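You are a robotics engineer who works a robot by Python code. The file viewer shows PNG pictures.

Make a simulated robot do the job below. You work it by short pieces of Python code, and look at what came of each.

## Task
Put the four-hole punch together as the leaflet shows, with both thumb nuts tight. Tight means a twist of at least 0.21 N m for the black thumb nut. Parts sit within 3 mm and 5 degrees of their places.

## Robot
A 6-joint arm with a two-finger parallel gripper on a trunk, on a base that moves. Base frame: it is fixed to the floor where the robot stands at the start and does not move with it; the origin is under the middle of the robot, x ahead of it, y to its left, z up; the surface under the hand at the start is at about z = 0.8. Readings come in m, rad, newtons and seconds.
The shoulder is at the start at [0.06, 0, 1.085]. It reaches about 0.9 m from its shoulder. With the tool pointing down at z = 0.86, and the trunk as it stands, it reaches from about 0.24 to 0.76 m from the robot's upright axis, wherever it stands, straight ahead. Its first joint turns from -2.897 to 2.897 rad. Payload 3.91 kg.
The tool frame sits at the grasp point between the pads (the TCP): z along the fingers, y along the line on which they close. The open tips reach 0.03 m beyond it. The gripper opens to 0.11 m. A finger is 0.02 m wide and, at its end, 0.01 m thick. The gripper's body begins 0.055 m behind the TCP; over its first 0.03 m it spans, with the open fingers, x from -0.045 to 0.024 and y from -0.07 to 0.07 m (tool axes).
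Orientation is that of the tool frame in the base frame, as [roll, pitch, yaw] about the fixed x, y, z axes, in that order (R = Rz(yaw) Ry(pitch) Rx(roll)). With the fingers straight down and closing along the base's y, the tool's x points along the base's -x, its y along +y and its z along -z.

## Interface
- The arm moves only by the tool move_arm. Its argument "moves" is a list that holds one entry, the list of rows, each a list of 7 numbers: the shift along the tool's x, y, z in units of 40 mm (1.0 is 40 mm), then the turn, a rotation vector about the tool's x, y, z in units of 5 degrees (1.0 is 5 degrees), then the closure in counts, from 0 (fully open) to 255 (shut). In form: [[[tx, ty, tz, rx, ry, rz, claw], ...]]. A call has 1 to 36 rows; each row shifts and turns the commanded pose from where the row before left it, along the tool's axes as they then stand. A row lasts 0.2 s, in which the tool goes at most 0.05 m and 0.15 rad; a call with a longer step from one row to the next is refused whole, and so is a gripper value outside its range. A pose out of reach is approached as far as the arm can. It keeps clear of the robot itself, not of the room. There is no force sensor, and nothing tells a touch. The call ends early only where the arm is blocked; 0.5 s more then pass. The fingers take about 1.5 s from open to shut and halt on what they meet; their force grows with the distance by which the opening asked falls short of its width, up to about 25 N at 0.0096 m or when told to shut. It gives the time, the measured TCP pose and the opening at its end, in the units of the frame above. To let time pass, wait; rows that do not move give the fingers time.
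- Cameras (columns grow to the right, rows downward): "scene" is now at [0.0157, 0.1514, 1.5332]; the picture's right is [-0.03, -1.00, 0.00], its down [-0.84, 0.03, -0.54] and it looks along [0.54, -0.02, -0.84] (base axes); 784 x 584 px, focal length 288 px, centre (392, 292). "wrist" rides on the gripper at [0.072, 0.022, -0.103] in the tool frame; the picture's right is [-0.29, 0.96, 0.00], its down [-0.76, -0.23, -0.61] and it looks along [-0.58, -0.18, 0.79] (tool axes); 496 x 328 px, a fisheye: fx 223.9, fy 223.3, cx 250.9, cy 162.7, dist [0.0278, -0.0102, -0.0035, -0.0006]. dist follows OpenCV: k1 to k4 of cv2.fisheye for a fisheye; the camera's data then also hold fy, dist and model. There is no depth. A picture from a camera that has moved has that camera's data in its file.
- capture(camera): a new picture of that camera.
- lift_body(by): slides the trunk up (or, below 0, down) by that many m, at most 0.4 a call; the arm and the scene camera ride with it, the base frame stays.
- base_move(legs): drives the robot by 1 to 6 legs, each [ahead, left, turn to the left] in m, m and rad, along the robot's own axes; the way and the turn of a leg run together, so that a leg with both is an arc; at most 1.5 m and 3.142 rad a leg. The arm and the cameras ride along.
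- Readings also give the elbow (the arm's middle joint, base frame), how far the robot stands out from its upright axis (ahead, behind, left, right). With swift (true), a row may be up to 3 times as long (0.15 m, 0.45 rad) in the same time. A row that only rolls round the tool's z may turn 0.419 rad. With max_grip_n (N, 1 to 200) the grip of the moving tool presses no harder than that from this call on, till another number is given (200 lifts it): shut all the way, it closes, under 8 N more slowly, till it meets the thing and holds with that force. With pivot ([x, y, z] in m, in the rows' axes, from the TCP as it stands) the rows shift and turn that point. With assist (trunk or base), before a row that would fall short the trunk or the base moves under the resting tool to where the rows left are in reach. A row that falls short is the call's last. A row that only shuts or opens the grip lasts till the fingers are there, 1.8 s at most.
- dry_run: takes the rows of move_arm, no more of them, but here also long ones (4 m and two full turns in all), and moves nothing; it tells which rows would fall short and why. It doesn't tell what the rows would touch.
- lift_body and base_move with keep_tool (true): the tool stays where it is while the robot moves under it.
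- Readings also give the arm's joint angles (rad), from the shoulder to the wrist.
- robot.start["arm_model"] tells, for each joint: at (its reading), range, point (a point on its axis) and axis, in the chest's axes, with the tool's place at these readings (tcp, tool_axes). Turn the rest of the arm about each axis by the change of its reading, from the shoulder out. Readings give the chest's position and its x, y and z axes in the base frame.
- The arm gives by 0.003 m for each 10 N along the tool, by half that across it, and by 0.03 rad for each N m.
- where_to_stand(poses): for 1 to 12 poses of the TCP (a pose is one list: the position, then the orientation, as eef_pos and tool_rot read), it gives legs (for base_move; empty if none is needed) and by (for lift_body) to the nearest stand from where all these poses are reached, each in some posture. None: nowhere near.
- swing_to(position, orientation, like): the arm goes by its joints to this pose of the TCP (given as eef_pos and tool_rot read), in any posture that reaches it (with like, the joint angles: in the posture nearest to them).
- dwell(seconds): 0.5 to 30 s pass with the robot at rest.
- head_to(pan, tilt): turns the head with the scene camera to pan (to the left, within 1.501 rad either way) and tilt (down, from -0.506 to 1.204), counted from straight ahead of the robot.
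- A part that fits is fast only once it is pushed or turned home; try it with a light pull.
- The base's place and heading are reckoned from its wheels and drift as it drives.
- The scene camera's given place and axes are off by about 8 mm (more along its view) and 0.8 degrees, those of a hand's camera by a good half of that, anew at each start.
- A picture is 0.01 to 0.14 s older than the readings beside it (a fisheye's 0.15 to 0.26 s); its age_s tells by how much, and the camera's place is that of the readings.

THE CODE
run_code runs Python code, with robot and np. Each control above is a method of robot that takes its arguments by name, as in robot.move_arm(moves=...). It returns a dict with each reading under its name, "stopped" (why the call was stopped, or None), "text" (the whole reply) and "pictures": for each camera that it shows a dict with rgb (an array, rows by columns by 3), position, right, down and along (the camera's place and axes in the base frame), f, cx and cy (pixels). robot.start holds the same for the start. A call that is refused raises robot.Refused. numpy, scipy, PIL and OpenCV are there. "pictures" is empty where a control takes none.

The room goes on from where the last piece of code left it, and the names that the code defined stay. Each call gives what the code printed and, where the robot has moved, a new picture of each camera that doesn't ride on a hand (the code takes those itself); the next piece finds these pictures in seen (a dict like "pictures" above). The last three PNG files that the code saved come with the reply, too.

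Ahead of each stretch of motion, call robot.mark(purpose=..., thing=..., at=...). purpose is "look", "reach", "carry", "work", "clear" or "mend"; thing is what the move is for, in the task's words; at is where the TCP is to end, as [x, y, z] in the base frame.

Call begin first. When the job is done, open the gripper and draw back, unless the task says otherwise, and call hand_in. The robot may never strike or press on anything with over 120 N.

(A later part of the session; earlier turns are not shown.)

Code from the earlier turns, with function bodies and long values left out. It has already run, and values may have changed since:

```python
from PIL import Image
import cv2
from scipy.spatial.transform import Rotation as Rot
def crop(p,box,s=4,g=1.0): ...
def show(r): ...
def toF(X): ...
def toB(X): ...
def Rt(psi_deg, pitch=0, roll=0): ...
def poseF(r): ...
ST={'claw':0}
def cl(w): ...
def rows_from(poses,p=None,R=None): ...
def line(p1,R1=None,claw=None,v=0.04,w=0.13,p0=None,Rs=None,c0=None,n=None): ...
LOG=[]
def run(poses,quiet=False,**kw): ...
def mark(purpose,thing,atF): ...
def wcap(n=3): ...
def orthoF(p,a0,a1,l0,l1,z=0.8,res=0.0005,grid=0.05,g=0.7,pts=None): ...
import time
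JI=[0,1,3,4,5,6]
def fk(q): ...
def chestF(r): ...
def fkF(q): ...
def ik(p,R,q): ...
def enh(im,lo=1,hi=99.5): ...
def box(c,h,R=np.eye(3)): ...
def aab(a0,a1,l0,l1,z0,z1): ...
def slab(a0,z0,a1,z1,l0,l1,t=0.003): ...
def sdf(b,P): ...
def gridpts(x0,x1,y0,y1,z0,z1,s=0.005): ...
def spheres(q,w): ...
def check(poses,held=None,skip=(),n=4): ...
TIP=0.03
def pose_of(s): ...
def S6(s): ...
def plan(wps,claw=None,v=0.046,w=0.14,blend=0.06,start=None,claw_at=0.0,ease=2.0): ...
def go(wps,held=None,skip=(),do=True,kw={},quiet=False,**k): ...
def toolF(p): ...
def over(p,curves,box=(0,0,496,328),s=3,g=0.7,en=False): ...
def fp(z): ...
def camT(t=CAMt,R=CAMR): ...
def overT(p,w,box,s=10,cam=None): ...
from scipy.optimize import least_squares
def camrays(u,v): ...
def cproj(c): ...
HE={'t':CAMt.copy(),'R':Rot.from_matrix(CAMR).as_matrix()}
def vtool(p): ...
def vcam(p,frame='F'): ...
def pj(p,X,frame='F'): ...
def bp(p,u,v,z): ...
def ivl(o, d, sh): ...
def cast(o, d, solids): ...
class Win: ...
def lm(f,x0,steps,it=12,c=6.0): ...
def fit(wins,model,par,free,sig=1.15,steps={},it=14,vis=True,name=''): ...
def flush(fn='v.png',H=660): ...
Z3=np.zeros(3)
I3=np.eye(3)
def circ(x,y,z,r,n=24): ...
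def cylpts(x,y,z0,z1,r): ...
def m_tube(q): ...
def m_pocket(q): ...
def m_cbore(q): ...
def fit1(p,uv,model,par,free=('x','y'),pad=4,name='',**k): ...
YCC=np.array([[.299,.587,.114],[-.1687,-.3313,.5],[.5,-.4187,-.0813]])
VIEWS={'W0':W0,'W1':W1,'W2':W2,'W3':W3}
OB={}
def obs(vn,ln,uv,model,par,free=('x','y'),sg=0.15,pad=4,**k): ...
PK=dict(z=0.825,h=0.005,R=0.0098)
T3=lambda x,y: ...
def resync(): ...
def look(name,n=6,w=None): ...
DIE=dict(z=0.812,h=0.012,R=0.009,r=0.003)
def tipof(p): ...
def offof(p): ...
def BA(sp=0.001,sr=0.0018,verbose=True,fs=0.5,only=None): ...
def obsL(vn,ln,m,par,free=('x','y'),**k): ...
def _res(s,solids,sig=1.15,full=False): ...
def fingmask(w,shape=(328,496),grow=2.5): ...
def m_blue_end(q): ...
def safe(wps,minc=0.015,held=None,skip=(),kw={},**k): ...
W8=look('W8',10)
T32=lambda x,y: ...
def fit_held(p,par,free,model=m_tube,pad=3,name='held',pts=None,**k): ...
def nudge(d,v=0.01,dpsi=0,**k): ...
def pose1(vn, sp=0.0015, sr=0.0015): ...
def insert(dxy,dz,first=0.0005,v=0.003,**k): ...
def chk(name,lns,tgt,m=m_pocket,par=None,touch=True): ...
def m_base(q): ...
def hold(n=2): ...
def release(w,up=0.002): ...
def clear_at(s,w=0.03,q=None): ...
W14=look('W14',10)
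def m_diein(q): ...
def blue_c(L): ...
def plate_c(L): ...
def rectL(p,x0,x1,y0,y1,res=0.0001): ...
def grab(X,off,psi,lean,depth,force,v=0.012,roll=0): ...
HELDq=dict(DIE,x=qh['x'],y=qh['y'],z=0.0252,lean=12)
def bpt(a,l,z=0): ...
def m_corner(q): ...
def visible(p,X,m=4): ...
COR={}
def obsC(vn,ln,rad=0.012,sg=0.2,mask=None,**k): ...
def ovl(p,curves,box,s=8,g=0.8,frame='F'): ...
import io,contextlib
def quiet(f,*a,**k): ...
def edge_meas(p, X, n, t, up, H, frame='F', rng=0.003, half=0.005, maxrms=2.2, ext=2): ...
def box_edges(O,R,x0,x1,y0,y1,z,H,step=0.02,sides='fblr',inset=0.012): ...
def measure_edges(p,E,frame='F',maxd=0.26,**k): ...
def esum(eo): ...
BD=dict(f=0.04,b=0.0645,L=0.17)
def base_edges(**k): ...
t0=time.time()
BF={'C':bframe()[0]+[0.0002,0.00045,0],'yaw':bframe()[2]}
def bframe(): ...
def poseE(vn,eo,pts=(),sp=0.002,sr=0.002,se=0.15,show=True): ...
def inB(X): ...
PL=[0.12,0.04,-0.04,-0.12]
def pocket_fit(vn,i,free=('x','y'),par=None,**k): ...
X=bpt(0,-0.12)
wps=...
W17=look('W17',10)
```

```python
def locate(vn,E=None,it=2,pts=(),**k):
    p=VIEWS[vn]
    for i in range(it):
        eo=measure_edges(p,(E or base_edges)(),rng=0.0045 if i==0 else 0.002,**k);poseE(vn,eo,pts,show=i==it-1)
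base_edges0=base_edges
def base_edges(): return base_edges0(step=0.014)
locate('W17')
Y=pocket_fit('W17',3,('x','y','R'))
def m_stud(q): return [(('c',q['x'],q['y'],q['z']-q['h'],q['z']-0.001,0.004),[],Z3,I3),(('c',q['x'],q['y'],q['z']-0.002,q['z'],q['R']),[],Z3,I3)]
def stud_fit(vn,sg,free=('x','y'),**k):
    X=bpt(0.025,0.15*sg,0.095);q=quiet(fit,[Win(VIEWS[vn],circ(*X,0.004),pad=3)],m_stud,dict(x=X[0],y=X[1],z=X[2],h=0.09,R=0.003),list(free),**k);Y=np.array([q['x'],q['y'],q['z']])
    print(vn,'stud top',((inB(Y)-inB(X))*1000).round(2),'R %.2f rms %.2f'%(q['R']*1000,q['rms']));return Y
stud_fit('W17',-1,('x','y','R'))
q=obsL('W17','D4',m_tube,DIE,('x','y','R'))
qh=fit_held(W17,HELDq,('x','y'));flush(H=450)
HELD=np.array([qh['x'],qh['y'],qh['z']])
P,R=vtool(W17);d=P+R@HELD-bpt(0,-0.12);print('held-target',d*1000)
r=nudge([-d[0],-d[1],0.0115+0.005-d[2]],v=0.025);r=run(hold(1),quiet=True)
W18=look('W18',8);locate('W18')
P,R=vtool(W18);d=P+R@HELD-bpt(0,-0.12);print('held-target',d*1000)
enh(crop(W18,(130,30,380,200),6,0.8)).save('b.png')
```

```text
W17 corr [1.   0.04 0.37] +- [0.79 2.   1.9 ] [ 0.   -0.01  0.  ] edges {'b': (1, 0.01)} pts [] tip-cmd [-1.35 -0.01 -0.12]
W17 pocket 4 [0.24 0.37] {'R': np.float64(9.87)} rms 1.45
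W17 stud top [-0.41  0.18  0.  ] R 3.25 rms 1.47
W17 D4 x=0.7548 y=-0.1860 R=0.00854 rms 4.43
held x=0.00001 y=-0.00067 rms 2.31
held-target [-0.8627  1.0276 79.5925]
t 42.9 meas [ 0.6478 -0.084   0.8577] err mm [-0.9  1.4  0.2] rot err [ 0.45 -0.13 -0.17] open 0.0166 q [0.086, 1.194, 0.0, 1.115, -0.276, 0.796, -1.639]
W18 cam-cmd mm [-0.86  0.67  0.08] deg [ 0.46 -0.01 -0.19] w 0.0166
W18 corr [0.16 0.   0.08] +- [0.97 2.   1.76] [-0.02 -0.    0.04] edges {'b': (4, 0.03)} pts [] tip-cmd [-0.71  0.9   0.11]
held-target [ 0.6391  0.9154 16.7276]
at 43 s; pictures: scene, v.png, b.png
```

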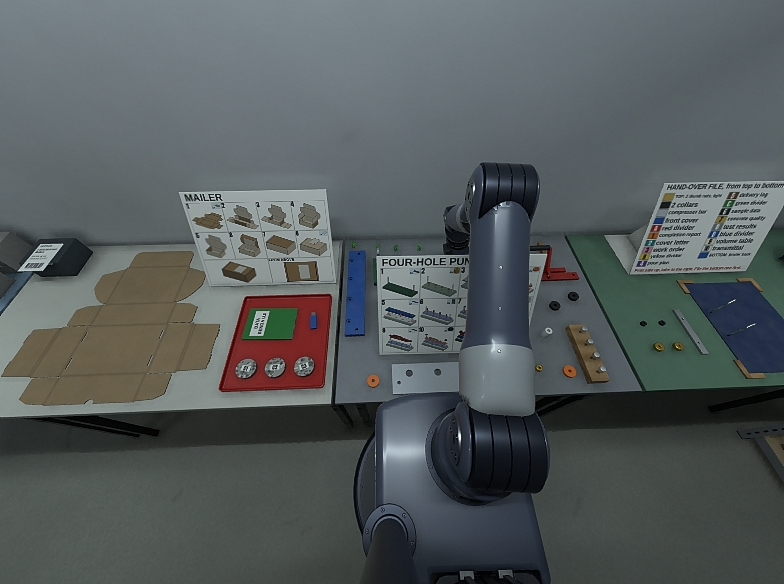

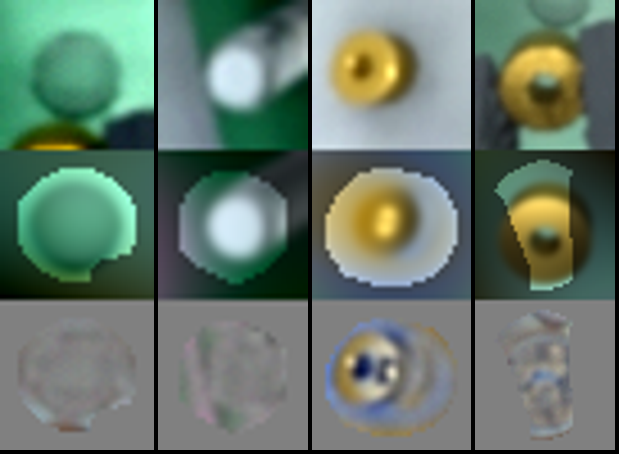

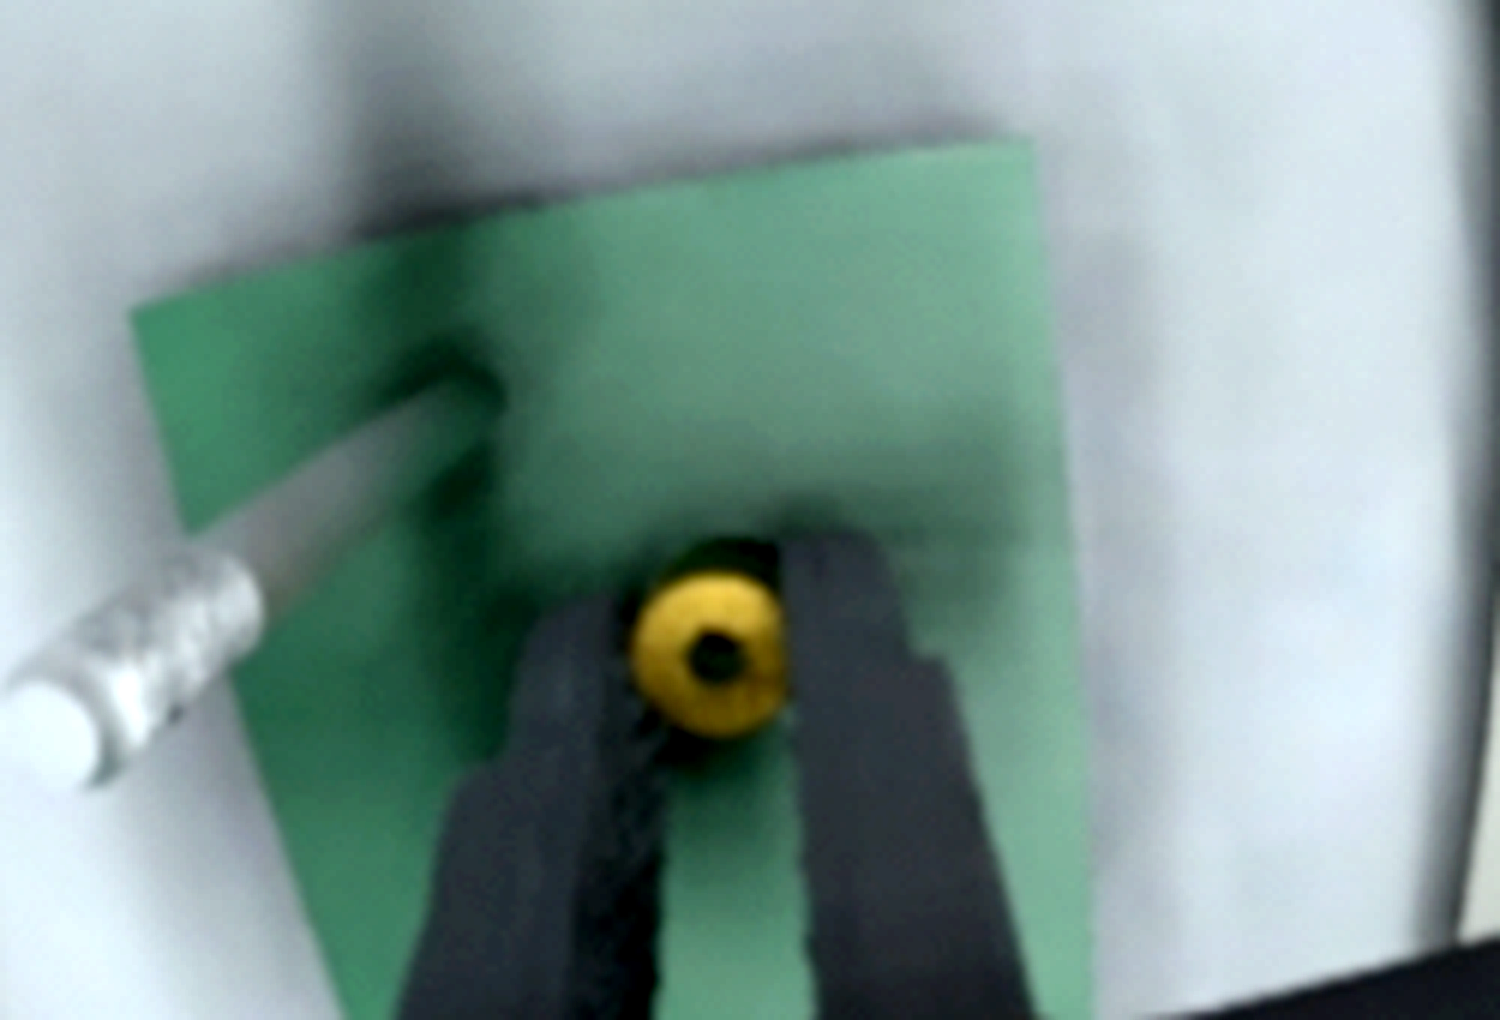

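```python
def edge_meas(p,X,n,t,up,H,frame='F',rng=0.003,half=0.005,maxrms=0.13,sig=1.15):
    R=np.array([n,np.cross(up,n),up]).T
    wall=(vcam(p,frame)[0]-X)@n>0
    P=[X+t*half,X-t*half]+([X+t*half-up*H,X-t*half-up*H] if wall else [])
    P=np.array(P);P=np.vstack([P+n*rng*0.7,P-n*rng*0.7])
    try: w=Win(p,P,frame=frame,pad=3,ss=4)
    except Exception: return None
    if w.m.sum()<50: return None
    Y=(w.im@YCC.T);o,Rc=vcam(p,frame);dirs=w.d@Rc.T
    G=np.stack([np.ones_like(w.x),w.x,w.y],-1)[w.m]
    tot=sum(np.sum((Y[w.m][:,c]-Y[w.m][:,c].mean())**2)*WE[c]**2 for c in range(3))
    def f(d):
        L,_,_=cast(o,dirs,[(('b',-0.3,d,-0.3,0.3,-H,0),[],X,R)]);L=L.reshape(w.H*w.ss,w.W*w.ss)
        B=[cv2.resize((L==l).astype(np.float32),(w.W,w.H),interpolation=cv2.INTER_AREA) for l in ((1,2) if wall else (1,))];c=0
        for sg,ch in((sig,[0]),(np.hypot(sig,0.9),[1,2])):
            A=np.c_[G,np.stack([cv2.GaussianBlur(b,(0,0),sg,borderType=cv2.BORDER_REPLICATE)[w.m] for b in B],-1)]
            y=Y[w.m][:,ch]*WE[ch];co=np.linalg.solve(A.T@A+np.diag([0,0.5,0.5]+[0.02]*len(B)),A.T@y);c+=np.sum((A@co-y)**2)
        return c/tot
    ds=np.arange(-rng,rng+1e-9,0.0005);cs=[f(d) for d in ds];i=int(np.argmin(cs))
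    if i in (0,len(ds)-1): return None
    d2=ds[i]+np.arange(-2,3)*0.0002;c2=np.array([f(d) for d in d2]);co=np.polyfit((d2-ds[i])*1000,c2,2)
    if co[0]<=0: return None
    d=ds[i]+np.clip(-co[1]/2/co[0],-.5,.5)/1000;rms=np.sqrt(c2.min())
    if rms>maxrms*1.6 or max(cs)<2*c2.min(): return None
    return d,rms
WE=np.array([0.7,1.5,1.5])
for vn in ('W9','W14','W17','W18'):
    locate(vn,maxd=0.3);print(np.round([e['rms'] for e in VIEWS[vn]['eo']],2))
for i in (0,2,3): pocket_fit('W14',i,vis=False)
Y=pocket_fit('W17',3,vis=False)
for vn in ('W17','W18'): stud_fit(vn,-1,('x','y','R'))
for vn in ('W8','W14'): stud_fit(vn,1,('x','y','R'))
flush(H=330)
P,R=vtool(W18);d=P+R@HELD-bpt(0,-0.12);print('held-target',d*1000)
```

```text
W9 corr [-0.42  0.58 -0.45] +- [0.06 0.19 0.11] [-0.08 -0.02 -0.01] edges {'b': (9, 0.03), 'f': (21, 0.03), 'l': (7, 0.13), 'r': (4, 0.02)} pts [] tip-cmd [-0.03  0.57 -1.47]
[0.16 0.11 0.12 0.11 0.12 0.11 0.11 0.11 0.11 0.12 0.13 0.14 0.14 0.14 0.15 0.14 0.11 0.11 0.11 0.1  0.1  0.09 0.09 0.12 0.09 0.11 0.08 0.1  0.09
 0.08 0.1  0.1  0.1  0.1  0.1  0.11 0.16 0.17 0.08 0.08 0.08]
W14 corr [-1.09  0.52 -0.49] +- [0.13 0.21 0.21] [-0.08  0.03  0.01] edges {'b': (11, 0.04), 'f': (21, 0.02), 'l': (7, 0.06)} pts [] tip-cmd [0.16 0.8  1.02]
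[0.11 0.12 0.1  0.12 0.14 0.12 0.11 0.11 0.13 0.11 0.13 0.14 0.14 0.13 0.16 0.16 0.13 0.14 0.13 0.12 0.12 0.1  0.1  0.11 0.11 0.09 0.11 0.14 0.1
 0.08 0.12 0.1  0.1  0.09 0.1  0.1  0.1  0.11 0.18]
W17 corr [ 0.83 -0.35  0.21] +- [0.23 0.25 0.22] [-0.02 -0.01 -0.06] edges {'b': (5, 0.06), 'f': (6, 0.08), 'r': (1, 0.0)} pts [] tip-cmd [-1.53 -0.42 -0.27]
[0.2  0.17 0.16 0.17 0.18 0.18 0.14 0.13 0.12 0.14 0.16 0.2 ]
W18 corr [ 0.33  0.   -0.6 ] +- [0.15 2.   0.16] [0.01 0.   0.03] edges {'b': (4, 0.03), 'f': (3, 0.03)} pts [] tip-cmd [-0.54  0.91 -0.57]
[0.18 0.17 0.19 0.14 0.12 0.12 0.1 ]
W14 pocket 1 [0.07 0.1 ] {} rms 1.09
W14 pocket 3 [ 0.06 -0.38] {} rms 0.90
W14 pocket 4 [ 0.01 -0.3 ] {} rms 0.84
W17 pocket 4 [ 0.02 -0.15] {} rms 1.69
W17 stud top [-0.72 -0.3   0.  ] R 3.29 rms 1.50
W18 stud top [0.16 1.65 0.  ] R 3.51 rms 0.99
W8 stud top [-0.3  -0.09  0.  ] R 3.19 rms 3.79
W14 stud top [-0.32 -0.32  0.  ] R 2.93 rms 4.07
held-target [ 0.8122  0.9237 16.0461]
at 43 s; pictures: v.png
```

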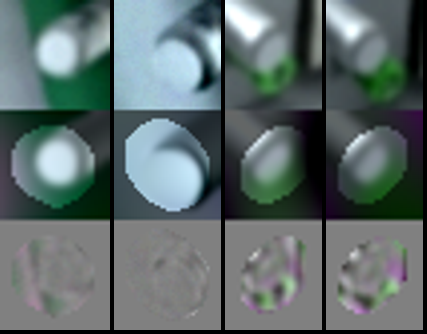

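```python
from scipy.ndimage import map_coordinates
def prof(p,X,n,t,frame='F',S=np.arange(-6,6.01,0.5),half=4):
    u=pj(p,X,frame);tp=pj(p,X+t*0.001,frame)-u;tp/=np.linalg.norm(tp);nn=np.array([-tp[1],tp[0]])
    if nn@(pj(p,X+n*0.001,frame)-u)<0: nn=-nn
    G=u+S[:,None,None]*nn+np.arange(-half,half+.1,1)[None,:,None]*tp
    return np.stack([map_coordinates(p['rgb'][...,c].astype(float),[G[...,1],G[...,0]],order=1).mean(1) for c in range(3)],-1),u,nn
C,Rb,_=bframe()
for X,n,t in ((bpt(-0.02,-0.17),[0,-1,0],[1,0,0]),(bpt(-0.04,-0.15),[-1,0,0],[0,1,0]),(bpt(0.0648,-0.16),[1,0,0],[0,1,0])):
    pr,_,_=prof(W18,X,Rb@n,Rb@t);print((pr@YCC.T).T.round(0).astype(int))
```

```text
[[53 53 53 52 52 51 50 48 46 45 44 44 44 45 47 48 50 51 53 54 55 55 56 56 57]
 [-1 -1  0  0  0  0  0  0  0  0  1  1  1  1  1  1  1  1  2  2  2  2  2  2  2]
 [-8 -8 -8 -8 -8 -7 -6 -6 -5 -4 -3 -3 -2 -2 -2 -2 -2 -2 -2 -2 -2 -2 -2 -2 -2]]
[[57 57 57 58 58 58 58 59 59 59 59 60 60 60 60 61 61 61 61 61 61 61 61 62 62]
 [-1 -1 -1 -1 -1  0  0  0  0  0  0  0  1  1  1  2  2  2  2  2  2  2  2  2  2]
 [-8 -8 -8 -8 -8 -7 -7 -7 -7 -7 -6 -6 -5 -4 -4 -3 -3 -3 -3 -2 -2 -2 -2 -2 -2]]
[[ 42  42  42  42  42  42  42  42  42  43  44  46  48  50  51  53  54  55  55  55  56  56  57  57  58]
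 [ -1  -1  -1  -1  -1  -1  -1  -1  -1  -1  -1   0   0   1   1   1   1   1   2   2   2   2   2   2   2]
 [-10 -10 -10 -10 -10 -10 -10  -9  -9  -8  -8  -7  -6  -5  -4  -3  -3  -3  -2  -2  -2  -2  -2  -2  -2]]
at 43 s; pictures: none, as the robot has not moved
```

```python
def wcap(n=3):
    ps=[robot.capture(camera='wrist') for _ in range(n+1)][1:]
    q=dict(ps[-1]['pictures']['wrist']); q['rgbf']=np.mean([x['pictures']['wrist']['rgb'].astype(np.float32) for x in ps],0); q['rgb']=np.clip(q['rgbf']+.5,0,255).astype(np.uint8)
    return q
_wi=Win.__init__
def _wi2(s,p,*a,**k):
    _wi(s,p,*a,**k)
    if 'rgbf' in p:
        P=np.pad(p['rgbf'],((200,200),(200,200),(0,0)));b=np.array(s.box)+200
        im=P[b[1]:b[3],b[0]:b[2]]
        if im.shape==s.im.shape: s.im=im.astype(float)
Win.__init__=_wi2
_em=edge_meas
WEN=[np.array([0.15,1.0,1.5])];WEW=[np.array([0.7,1.5,1.5])]
def edge_meas(p,X,n,t,up,H,frame='F',**k):
    global WE
    o=vcam(p,frame)[0];wallpx=np.linalg.norm((pj(p,X-up*H,frame)-pj(p,X,frame))@perp(pj(p,X+t*0.001,frame)-pj(p,X,frame))) if (o-X)@n>0 else 0
    WE=WEW[0] if wallpx>1.0 else WEN[0]
    return _em(p,X,n,t,up,H if wallpx>0.3 else 1e-5,frame,maxrms=0.17,**k)
def perp(v): v=v/np.linalg.norm(v);return np.array([-v[1],v[0]])
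W18=look('W18',20)
for vn in ('W9','W14','W17','W18'):
    locate(vn,maxd=0.3);print(np.round([e['rms'] for e in VIEWS[vn]['eo']],2)[-16:])
for i in (0,2,3): pocket_fit('W14',i,vis=False)
Y=pocket_fit('W17',3,vis=False)
for vn in ('W17','W18'): stud_fit(vn,-1,('x','y','R'),vis=False)
qh=fit_held(W18,HELDq,('x','y'));flush(H=330)
P,R=vtool(W18);d=P+R@HELD-bpt(0,-0.12);print('held-target',d*1000)
```

```text
W18 cam-cmd mm [-0.86  0.67  0.08] deg [ 0.46 -0.01 -0.19] w 0.0166
W9 corr [-0.45  0.41 -0.2 ] +- [0.05 0.19 0.11] [-0.06 -0.   -0.01] edges {'b': (9, 0.04), 'f': (21, 0.04), 'l': (7, 0.05), 'r': (4, 0.02)} pts [] tip-cmd [-0.07  0.41 -1.22]
[0.1  0.08 0.08 0.08 0.08 0.07 0.07 0.07 0.07 0.07 0.07 0.18 0.1  0.08 0.08 0.09]
W14 corr [-1.18  0.49 -0.15] +- [0.13 0.21 0.2 ] [-0.12 -0.    0.01] edges {'b': (11, 0.05), 'f': (22, 0.02), 'l': (7, 0.02)} pts [] tip-cmd [0.09 0.74 1.36]
[0.15 0.16 0.15 0.1  0.1  0.08 0.08 0.08 0.07 0.07 0.06 0.07 0.07 0.07 0.07 0.18]
W17 corr [ 0.92 -0.08  0.52] +- [0.23 0.21 0.21] [-0.   -0.01 -0.08] edges {'b': (5, 0.04), 'f': (7, 0.07), 'r': (9, 0.05)} pts [] tip-cmd [-1.43 -0.14  0.03]
[0.14 0.12 0.13 0.11 0.1  0.1  0.14 0.12 0.13 0.12 0.12 0.12 0.12 0.15 0.18 0.16]
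W18 corr [ 0.48 -1.46 -0.35] +- [0.11 0.08 0.14] [ 0.01 -0.    0.01] edges {'b': (4, 0.04), 'f': (7, 0.06), 'r': (9, 0.07)} pts [] tip-cmd [-0.39 -0.55 -0.32]
[0.13 0.11 0.1  0.08 0.1  0.07 0.06 0.09 0.1  0.09 0.09 0.11 0.2  0.17 0.1  0.09]
W14 pocket 1 [0.15 0.06] {} rms 1.10
W14 pocket 3 [ 0.12 -0.79] {} rms 0.91
W14 pocket 4 [ 0.18 -0.99] {} rms 0.81
W17 pocket 4 [0.11 0.02] {} rms 1.65
W17 stud top [-0.53  0.02  0.  ] R 3.28 rms 1.49
W18 stud top [0.21 0.27 0.  ] R 3.43 rms 1.10
held x=0.00014 y=-0.00040 rms 2.28
held-target [ 0.961  -0.5348 16.2953]
at 43 s; pictures: v.png
```

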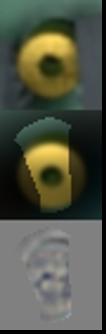

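```python
HELD=np.array([0.0001,-0.0004,0.0252])
NV=[18]
def newlook(n=12,touch=False,**k):
    NV[0]+=1;vn='W%d'%NV[0];p=quiet(look,vn,n,**k);p['touch']=touch;return vn
def where(tgt,touch=True,E=None,n=12,**k):
    vn=newlook(n,touch);locate(vn,E,**k);P,R=vtool(VIEWS[vn]);d=P+R@HELD-tgt;print('held-target',(d*1000).round(2));return d
def insert(dxy,dz,first=0.001,v=0.003,**k):
    s=ST['s'].copy();s[:2]+=dxy;s[2]-=min(first,dz);s2=s.copy();s2[2]=ST['s'][2]-dz
    p1,_=plan([s],ease=0);p2=plan([s2],start=s,v=v,ease=0)[0] if dz>first else []
    p=p1+p2;r=run(p+[p[-1]],quiet=True,**k);ST['s']=s2;return r
P,R=vtool(W18);T=bpt(0,-0.12);d=P+R@HELD-T
mark('work','brass die',T+[0,0,0.035])
r=insert(-d[:2],d[2]-0.0095)
d=where(T)
```

```text
W19 corr [ 1.41 -1.33 -0.84] +- [0.1  0.07 0.14] [ 0.02 -0.   -0.03] edges {'b': (5, 0.1), 'f': (7, 0.09), 'r': (9, 0.04)} pts [] tip-cmd [ 0.47 -0.9   0.82]
held-target [ 0.86 -0.34 10.64]
at 44 s; pictures: scene
```

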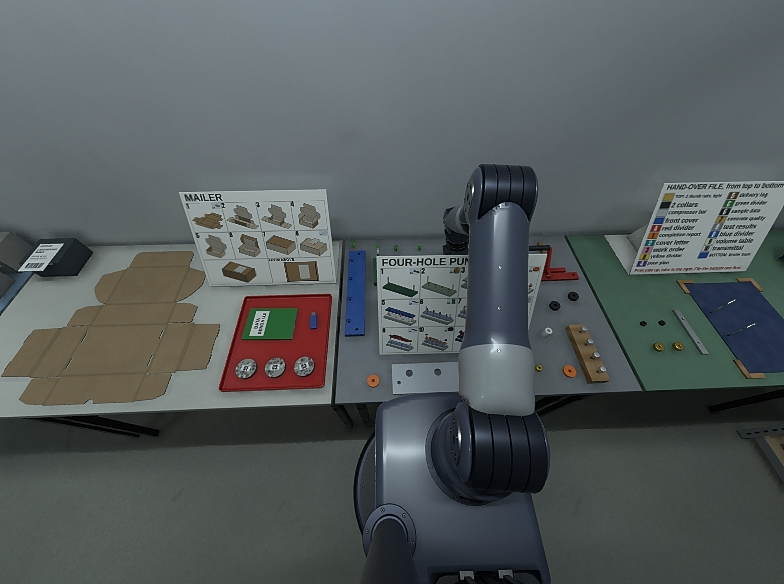

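```python
r=insert([-0.0009,0.0003],0.0035,first=0.0002,v=0.002)
d=where(T)
enh(crop(VIEWS['W%d'%NV[0]],(200,90,310,180),10,0.8)).save('b.png')
```

```text
W20 corr [ 1.38 -1.39 -0.45] +- [0.1  0.07 0.13] [ 0.03 -0.   -0.05] edges {'b': (5, 0.1), 'f': (7, 0.08), 'r': (9, 0.06)} pts [] tip-cmd [ 1.4  -1.23  4.2 ]
held-target [ 0.89 -0.36 10.52]
at 45 s; pictures: scene, b.png
```

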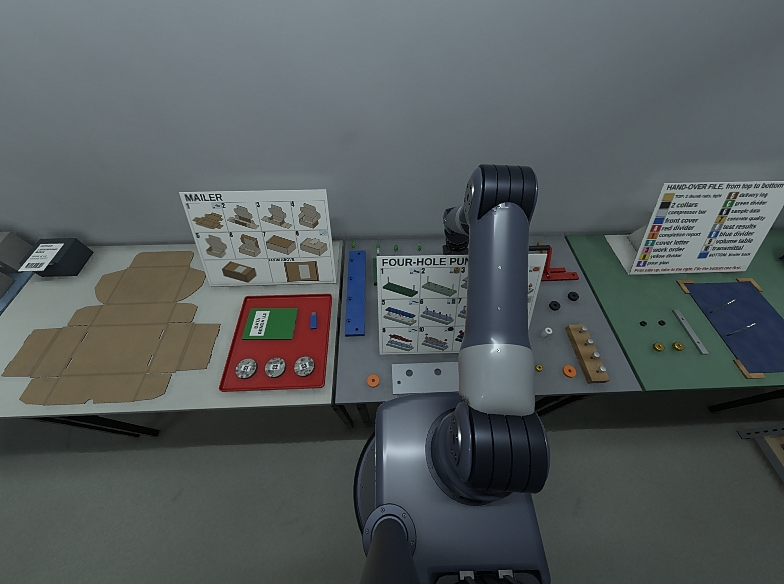

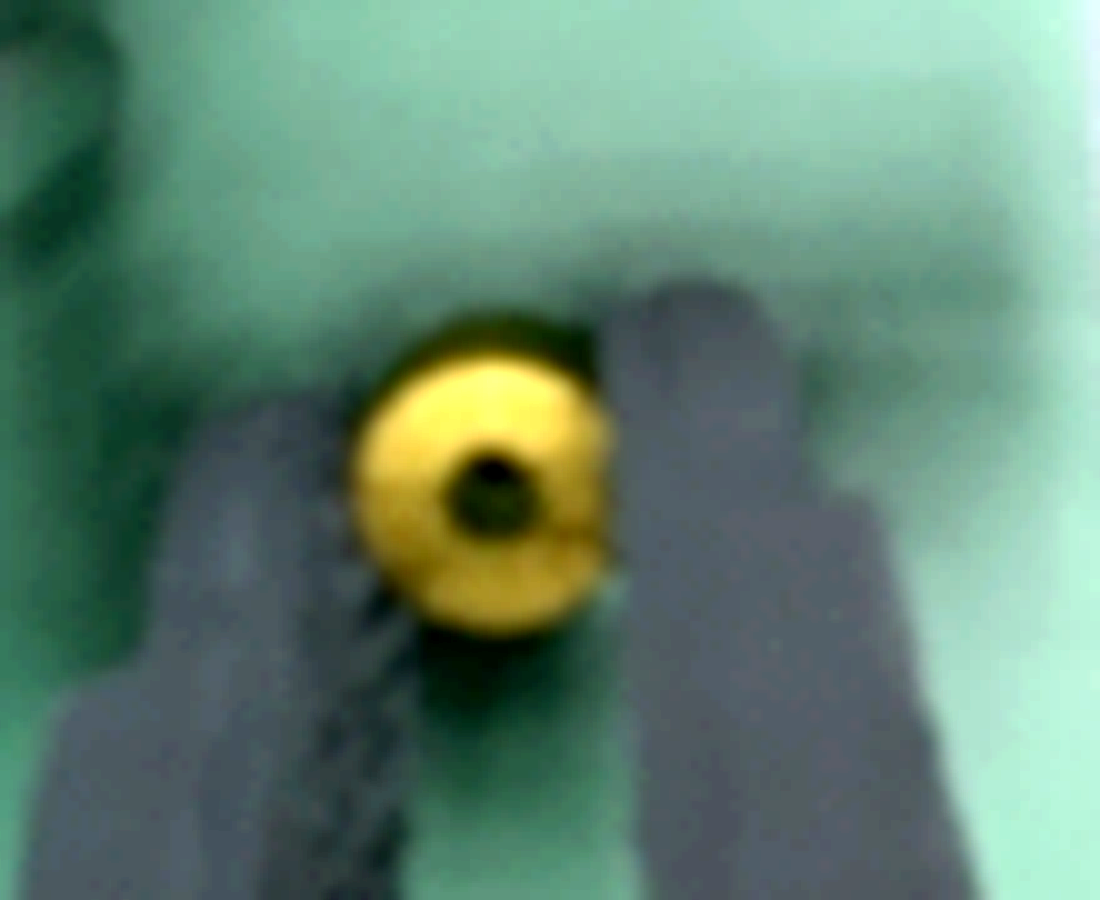

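```python
prev=None
for p,R,rr in LOG[3:]:
    qr=np.array(rr['joint angles']);qc,e=ik(p,R,qr)
    print('%5.1f'%rr['time_s'],'read-cmd mrad',np.round((qr-qc)[JI]*1000,1),' dcmd',np.round((qc-prev)[JI]*1000,1) if prev is not None else '')
    prev=qc
```

```text
13.0 read-cmd mrad [  9.1  -7.5   2.2   4.8   8.9 -11.4]  dcmd 
 14.7 read-cmd mrad [  1.9  -5.6   5.4  20.   -1.3 -21.1]  dcmd [-191.9  -13.9   10.8 -528.2  111.2  363.7]
 17.1 read-cmd mrad [  1.1  -4.1   3.9  15.3   3.6 -14.6]  dcmd [ 10.9  63.5 -21.5   0.7 -41.9 -11.6]
 21.6 read-cmd mrad [ 1.8  3.2 -3.5  1.5  2.3  0.7]  dcmd [  823.3   147.8  -857.6    -3.1   710.3 -2216.3]
 23.1 read-cmd mrad [ 1.7 -5.   4.6  1.5 -0.7  2.8]  dcmd [  0.   69.2 -19.2   0.  -50.   -0.1]
 24.0 read-cmd mrad [ 2.9 -6.   6.5  1.5 -0.6  1.7]  dcmd [  0.9  13.  -11.9  -0.   -1.1  -0.9]
 25.0 read-cmd mrad [  1.8 -11.6   4.4   1.5   6.1   0.7]  dcmd [-1.  12.6 -6.9  0.  -5.7  0.9]
 26.1 read-cmd mrad [ 1.7 -4.4  5.3  1.5 -0.   2.9]  dcmd [ 0.1 -5.2  6.  -0.  -0.9 -0.1]
 26.9 read-cmd mrad [ 1.7 -8.7  7.6  1.5  3.   2.9]  dcmd [-0.   6.3 -2.3  0.  -4.  -0. ]
 27.8 read-cmd mrad [-0.3 -8.5  6.1 -0.5  5.4 -2.1]  dcmd [ 0.  -4.2  1.5 -0.   2.7 -0. ]
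 28.9 read-cmd mrad [-0.3 -7.1  1.9 -0.5  8.1 -2.2]  dcmd [  0.  -88.4  25.2  -0.   63.2   0. ]
 33.5 read-cmd mrad [ -1.1 -12.3   9.3  -0.4  -1.7  -2.5]  dcmd [-624.3 -179.8  714.5 -304.2 -372.2 -846.6]
 33.8 read-cmd mrad [ -1.1 -12.3   9.3  -1.4   0.3   1.5]  dcmd [ 0. -0. -0.  0.  0. -0.]
 36.7 read-cmd mrad [ 0.7 -9.   6.7  1.  -1.5 -4.2]  dcmd [ -2.8  82.7 -28.4 -29.4 -51.3  36.7]
 41.4 read-cmd mrad [  2.9 -16.1  23.    7.  -11.9  -0.9]  dcmd [  826.8    50.1  -665.3    73.    412.5 -1150.2]
 41.7 read-cmd mrad [  0.9 -14.1  23.    7.   -9.9  -0.9]  dcmd [ 0.  0. -0.  0.  0. -0.]
 42.9 read-cmd mrad [  3.3 -10.8  18.6   5.7 -10.9  -2.4]  dcmd [  1.7 127.7 -34.6 -21.8 -90.1  31.4]
 43.2 read-cmd mrad [  3.3 -12.8  18.6   7.7 -10.9  -2.4]  dcmd [-0. -0.  0. -0. -0.  0.]
 44.3 read-cmd mrad [  2.4 -13.7  17.3   6.8  -9.3  -2.8]  dcmd [ -1.1  12.9  -1.7  -3.1 -10.5   5.4]
 45.1 read-cmd mrad [  2.8 -15.3  13.8   7.8  -4.6  -6. ]  dcmd [-0.4  5.7  1.5 -2.  -6.8  3.2]
at 45 s; pictures: none, as the robot has not moved
```

```python
s=ST['s'].copy();seq=[s+[0,0,0.002,0,0,0],s+[0,0,0.0036,0,0,0],s+[0,0,0.0036,0,0,0],s+[0,0,0.0025,0,0,0],s+[0,0,0.0025,0,0,0]]
r=run([(*pose_of(x),255) for x in seq],quiet=True);ST['s']=seq[-1]
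d=where(T)
```

```text
W21 corr [ 1.66 -0.77  0.93] +- [0.1  0.07 0.13] [ 0.05 -0.    0.05] edges {'b': (5, 0.08), 'f': (7, 0.05), 'r': (9, 0.04)} pts [] tip-cmd [ 0.84 -1.59  1.26]
held-target [ 0.33 -0.73 10.08]
at 46 s; pictures: scene
```

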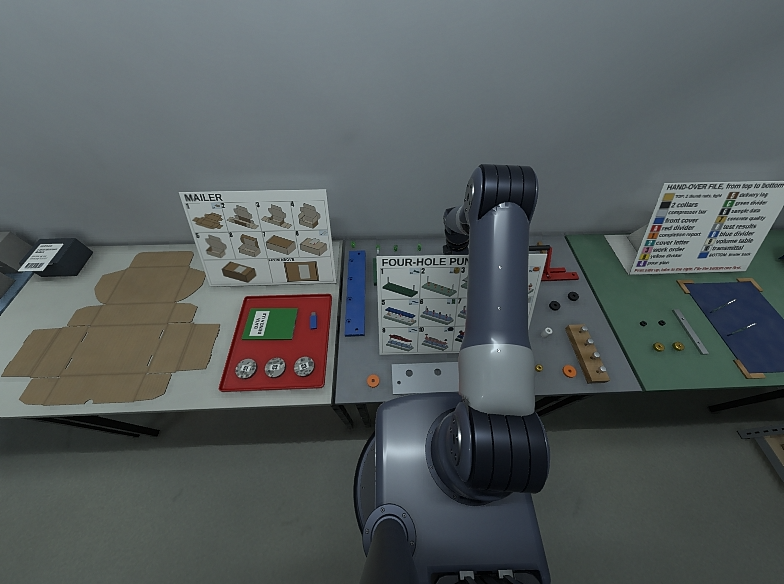

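```python
r=insert([-0.0002,0.0004],0.0035,first=0.0005,v=0.0015)
d=where(T)
```

```text
W22 corr [ 1.21  0.27 -0.15] +- [0.1  0.08 0.14] [ 0.06 -0.   -0.03] edges {'b': (5, 0.1), 'f': (7, 0.06), 'r': (9, 0.06)} pts [] tip-cmd [ 1.31 -2.08  4.63]
held-target [ 0.61 -0.82  9.94]
at 47 s; pictures: scene
```

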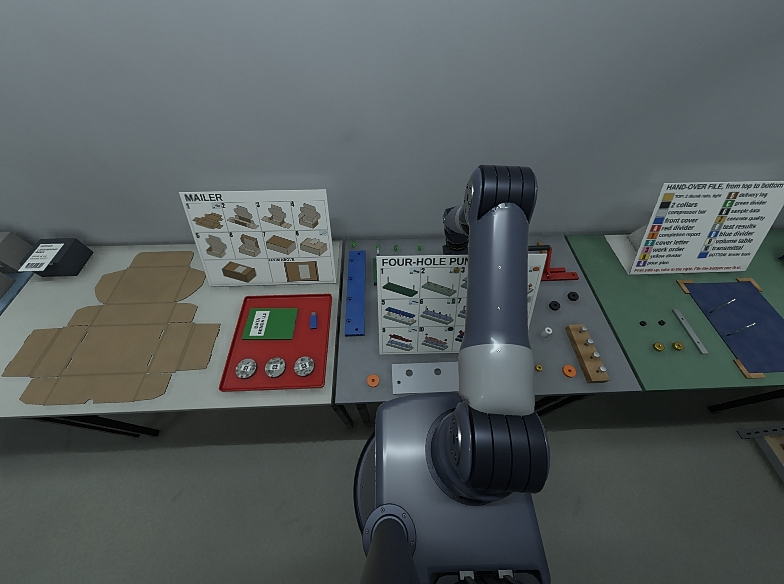

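```python
ims=[]
for vn in ('W17','W18','W19','W20','W21','W22','W11','W13'):
    p=VIEWS[vn];a=p.get('rgbf',p['rgb'].astype(float))[112:162,228:272];a=(a/np.percentile(a,99))**0.55
    ims.append(np.array(Image.fromarray((np.clip(a,0,1)*255).astype(np.uint8)).resize((44*9,50*9),Image.BICUBIC)))
    print(vn,(p.get('rgbf',p['rgb'].astype(float))[116:130,248:252].mean(1)@YCC.T).T.round(0).astype(int).tolist())
Image.fromarray(np.vstack([np.hstack(ims[:4]),np.hstack(ims[4:])])).save('a.png')
```

```text
W17 [[34, 32, 30, 31, 32, 30, 28, 27, 27, 31, 45, 58, 63, 62], [0, -1, -1, -1, -3, -4, -6, -7, -9, -12, -15, -18, -20, -21], [-5, -5, -5, -5, -4, -3, -1, 0, 1, 3, 6, 8, 9, 9]]
W18 [[30, 29, 26, 19, 13, 11, 12, 13, 16, 27, 48, 65, 70, 68], [0, -1, -1, -1, -2, -3, -4, -5, -8, -11, -16, -20, -22, -22], [-5, -4, -4, -4, -3, -3, -2, -2, 0, 3, 6, 8, 9, 9]]
W19 [[33, 32, 31, 28, 23, 17, 12, 11, 14, 26, 48, 66, 72, 70], [-1, -1, -1, -1, -2, -2, -4, -5, -7, -11, -16, -20, -22, -23], [-5, -5, -4, -4, -4, -3, -2, -1, 0, 3, 6, 8, 9, 10]]
W20 [[32, 31, 30, 28, 23, 17, 14, 13, 15, 26, 47, 65, 71, 69], [-1, 0, -1, -1, -2, -3, -4, -5, -7, -11, -16, -20, -22, -22], [-5, -5, -4, -4, -3, -2, -1, 0, 1, 3, 6, 8, 9, 9]]
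W21 [[33, 32, 30, 28, 23, 16, 12, 11, 12, 19, 37, 54, 62, 61], [-1, 0, 0, -1, -1, -2, -4, -5, -6, -9, -13, -17, -19, -20], [-5, -4, -4, -4, -4, -3, -2, -2, -1, 1, 4, 7, 8, 9]]
W22 [[33, 32, 30, 28, 22, 15, 12, 11, 12, 18, 34, 50, 58, 58], [-1, 0, 0, -1, -1, -3, -4, -5, -6, -9, -12, -16, -18, -19], [-4, -4, -4, -4, -3, -3, -2, -2, -1, 1, 4, 6, 8, 8]]
W11 [[23, 17, 13, 11, 11, 12, 13, 14, 13, 13, 23, 49, 69, 66], [-1, -1, -1, -2, -3, -4, -5, -6, -6, -8, -11, -16, -19, -20], [-5, -4, -3, -3, -2, -2, -1, -1, -1, 0, 2, 5, 7, 8]]
W13 [[31, 30, 30, 28, 22, 14, 10, 9, 10, 11, 23, 50, 70, 68], [-1, -1, -1, -1, -2, -3, -3, -4, -5, -6, -11, -16, -20, -20], [-8, -7, -7, -6, -5, -3, -2, -1, -1, 0, 3, 6, 8, 8]]
at 47 s; pictures: a.png
```

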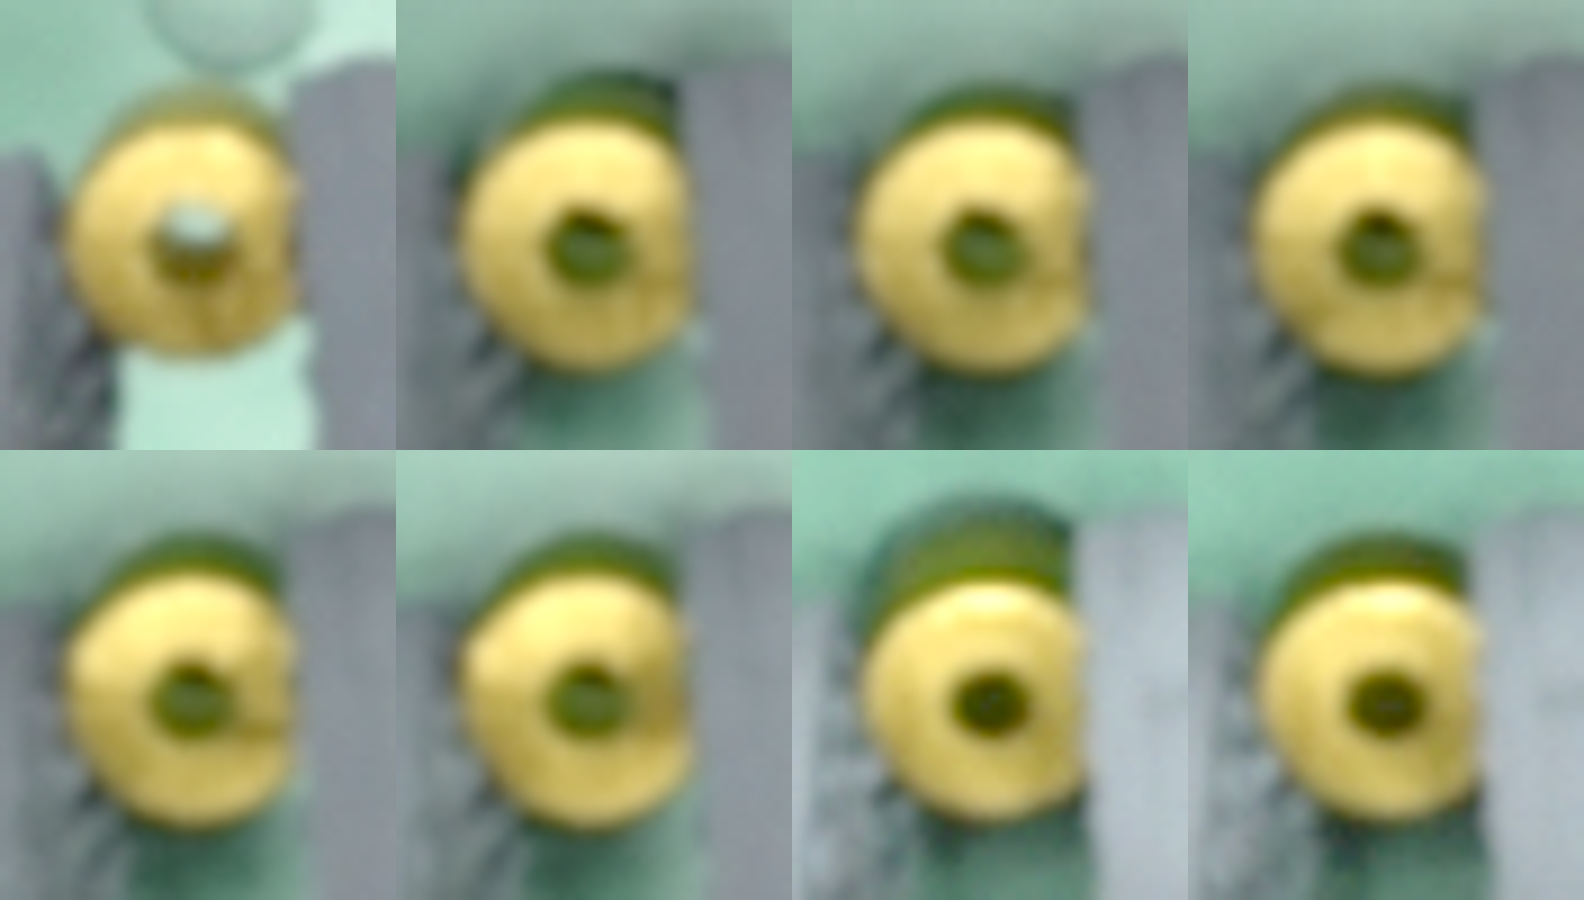

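```python
mark('mend','brass die',T+[0,0,0.037])
r=nudge([0.0002,0,0.0062],v=0.004,quiet=True);r=run(hold(1),quiet=True)
HELD=np.array([0.0001,-0.0004,0.0252])+np.array([-0.583,-0.18,1])*(-0.0012)
d=where(T,touch=False)
qh=fit_held(VIEWS['W%d'%NV[0]],dict(HELDq,x=HELD[0],y=HELD[1],z=HELD[2]),('x','y'),vis=False);print(HELD)
```

```text
W23 corr [ 0.38 -0.08 -0.13] +- [0.11 0.07 0.13] [ 0.   -0.   -0.05] edges {'b': (5, 0.04), 'f': (7, 0.13), 'r': (9, 0.06)} pts [] tip-cmd [ 0.71 -1.38  0.11]
held-target [ 0.08 -0.6  12.94]
held x=0.00056 y=-0.00015 rms 2.27
[ 0.0008 -0.0002  0.024 ]
at 49 s; pictures: scene
```

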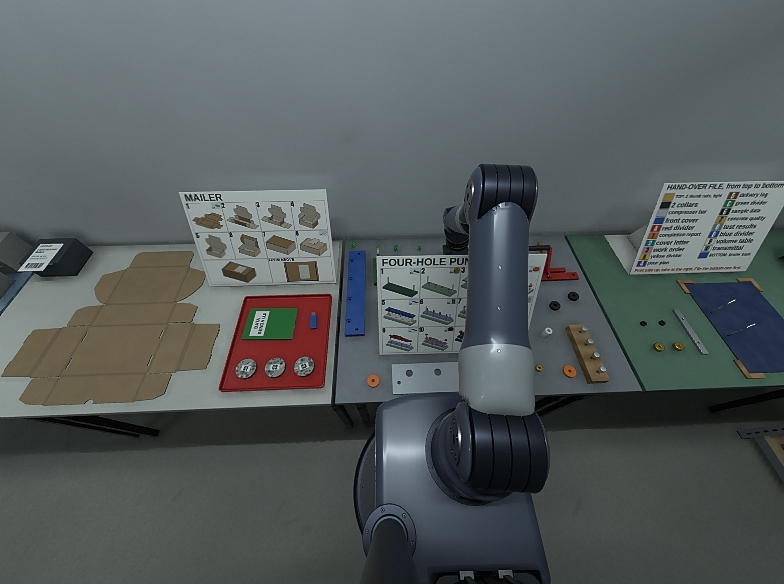

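```python
r=insert([-0.0001,0.0010],0.004,first=0.0002,v=0.002)
d=where(T)
```

```text
W24 corr [ 0.48 -1.11  0.76] +- [0.1  0.07 0.13] [-0.02 -0.01 -0.07] edges {'b': (5, 0.02), 'f': (7, 0.1), 'r': (9, 0.08)} pts [] tip-cmd [ 1.78 -0.84  2.4 ]
held-target [ 1.04  0.95 11.24]
at 50 s; pictures: scene
```

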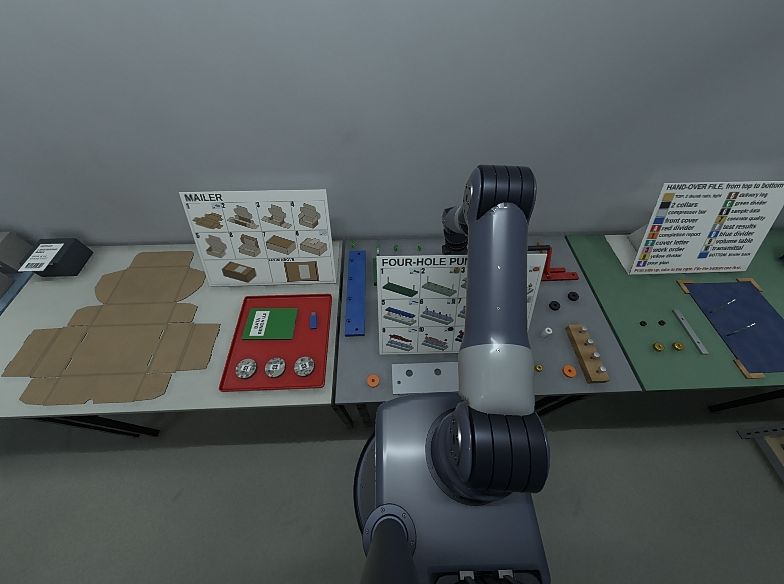

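```python
def tilt_poses(B,u,steps,claw=None):
    # B pivot in tool frame; u horizontal dir of the low edge; steps (tilt deg, drag m, dz m)
    p0,R0_=ST['p'],ST['R'];Bw=p0+R0_@B;u=np.r_[u,0]/np.linalg.norm(u);ax=np.cross([0,0,1],u);out=[]
    for th,dr,dz in steps:
        R=Rot.from_rotvec(ax*np.radians(th)).as_matrix()@R0_;out.append((Bw+u*dr+[0,0,dz]-R@B,R,ST['claw'] if claw is None else claw))
    return out
def run_t(poses,**k):
    s=ST['s'].copy();r=run(poses,quiet=True,**k);s[:3]=ST['p']+TIP*ST['R'][:,2];ST['s']=s;return r
def bottom(h): return HELD+ST['R'].T@[0,0,-h]
steps=[(3,0,0.0006),(6,0,0.0002),(6,0.0014,-0.0004),(6,0.0028,-0.0012),(3,0.0024,-0.0022),(0,0.0014,-0.0032),(0,0.0014,-0.0032)]
po=tilt_poses(bottom(0.0115),[-1,-1],steps);check(po)
r=run_t(po)
d=where(T)
```

```text
rows 7 ik err 0.0000 limit margin [2.74 0.83 1.06 2.57 1.22 1.29] |  body/studR 18@3, fing/studR 22@3, fore/leaflet 28@3, cam/studR 38@5
W25 corr [ 1.48 -1.23  1.32] +- [0.11 0.12 0.14] [ 0.21 -0.   -0.1 ] edges {'b': (5, 0.17), 'f': (7, 0.11), 'r': (9, 0.06)} pts [] tip-cmd [3.06 0.14 6.3 ]
held-target [ 1.33  0.89 11.94]
at 51 s; pictures: scene
```

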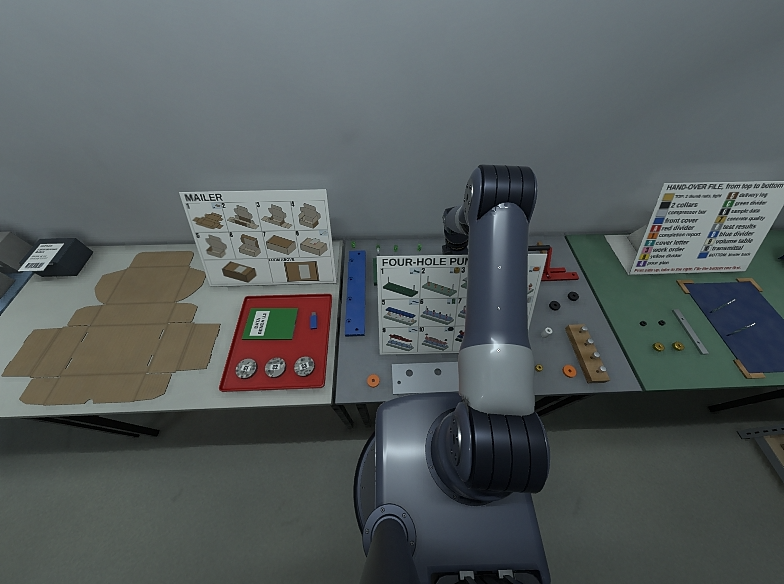

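```python
def tile(vns,box,s=9,cur=None,ncol=4):
    ims=[]
    for vn in vns:
        p=VIEWS[vn];a=p.get('rgbf',p['rgb'].astype(float))[box[1]:box[3],box[0]:box[2]];a=(a/np.percentile(a,99))**0.55
        im=np.array(Image.fromarray((np.clip(a,0,1)*255).astype(np.uint8)).resize((a.shape[1]*s,a.shape[0]*s),Image.BICUBIC))
        if cur:
            for i,cv in enumerate(cur(p)):
                for x in (cv-np.array(box[:2])+0.5)*s-0.5: cv2.circle(im,(int(round(x[0])),int(round(x[1]))),1,[(255,0,255),(0,255,255),(255,0,0)][i%3],-1)
        ims.append(im)
    while len(ims)%ncol and len(ims)>ncol: ims.append(ims[0]*0)
    return Image.fromarray(np.vstack([np.hstack(ims[i:i+ncol]) for i in range(0,len(ims),ncol)]))
tile(['W17','W18','W22','W23','W24','W25'],(222,104,278,164),9,lambda p:[pj(p,circ(*T,0.0095,36))],3).save('a.png')
for vn in ('W18','W22','W23','W24','W25'):
    qh=fit_held(VIEWS[vn],dict(HELDq,x=HELD[0],y=HELD[1],z=HELD[2]),('x','y'),vis=False,name=vn)
print(r['text'])
```

```text
W18 x=0.00080 y=-0.00018 rms 2.34
W22 x=0.00057 y=-0.00016 rms 2.20
W23 x=0.00056 y=-0.00015 rms 2.27
W24 x=0.00058 y=-0.00013 rms 2.75
W25 x=0.00058 y=-0.00022 rms 3.00
time_s: 51.1
eef_pos: [0.688, 0.1618, 0.8521]
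tool_rot: [-3.141, -0.201, -1.02]
opening: 0.0164
joint angles: [0.082, 1.21, 0.0, 1.103, -0.272, 0.792, -1.641]
elbow: [0.4474, 0.1303, 1.3018]
joints allow a turn about the tool's z of: [4.538, -1.396]
trunk travel left (down, up): [-0.585, 0.005]
robot x, y, heading: [0.0794, 0.0127, 0.375]
stands out: [0.681, 0.296, 0.296, 0.296]
chest position: [0.0773, 0.0155, 1.145]
chest axes: [[0.9309, 0.3652, -0.0005], [-0.3652, 0.9309, -0.0007], [0.0002, 0.0009, 1.0]]
head pan, tilt: [-0.03, 0.998]
at 51 s; pictures: a.png
```

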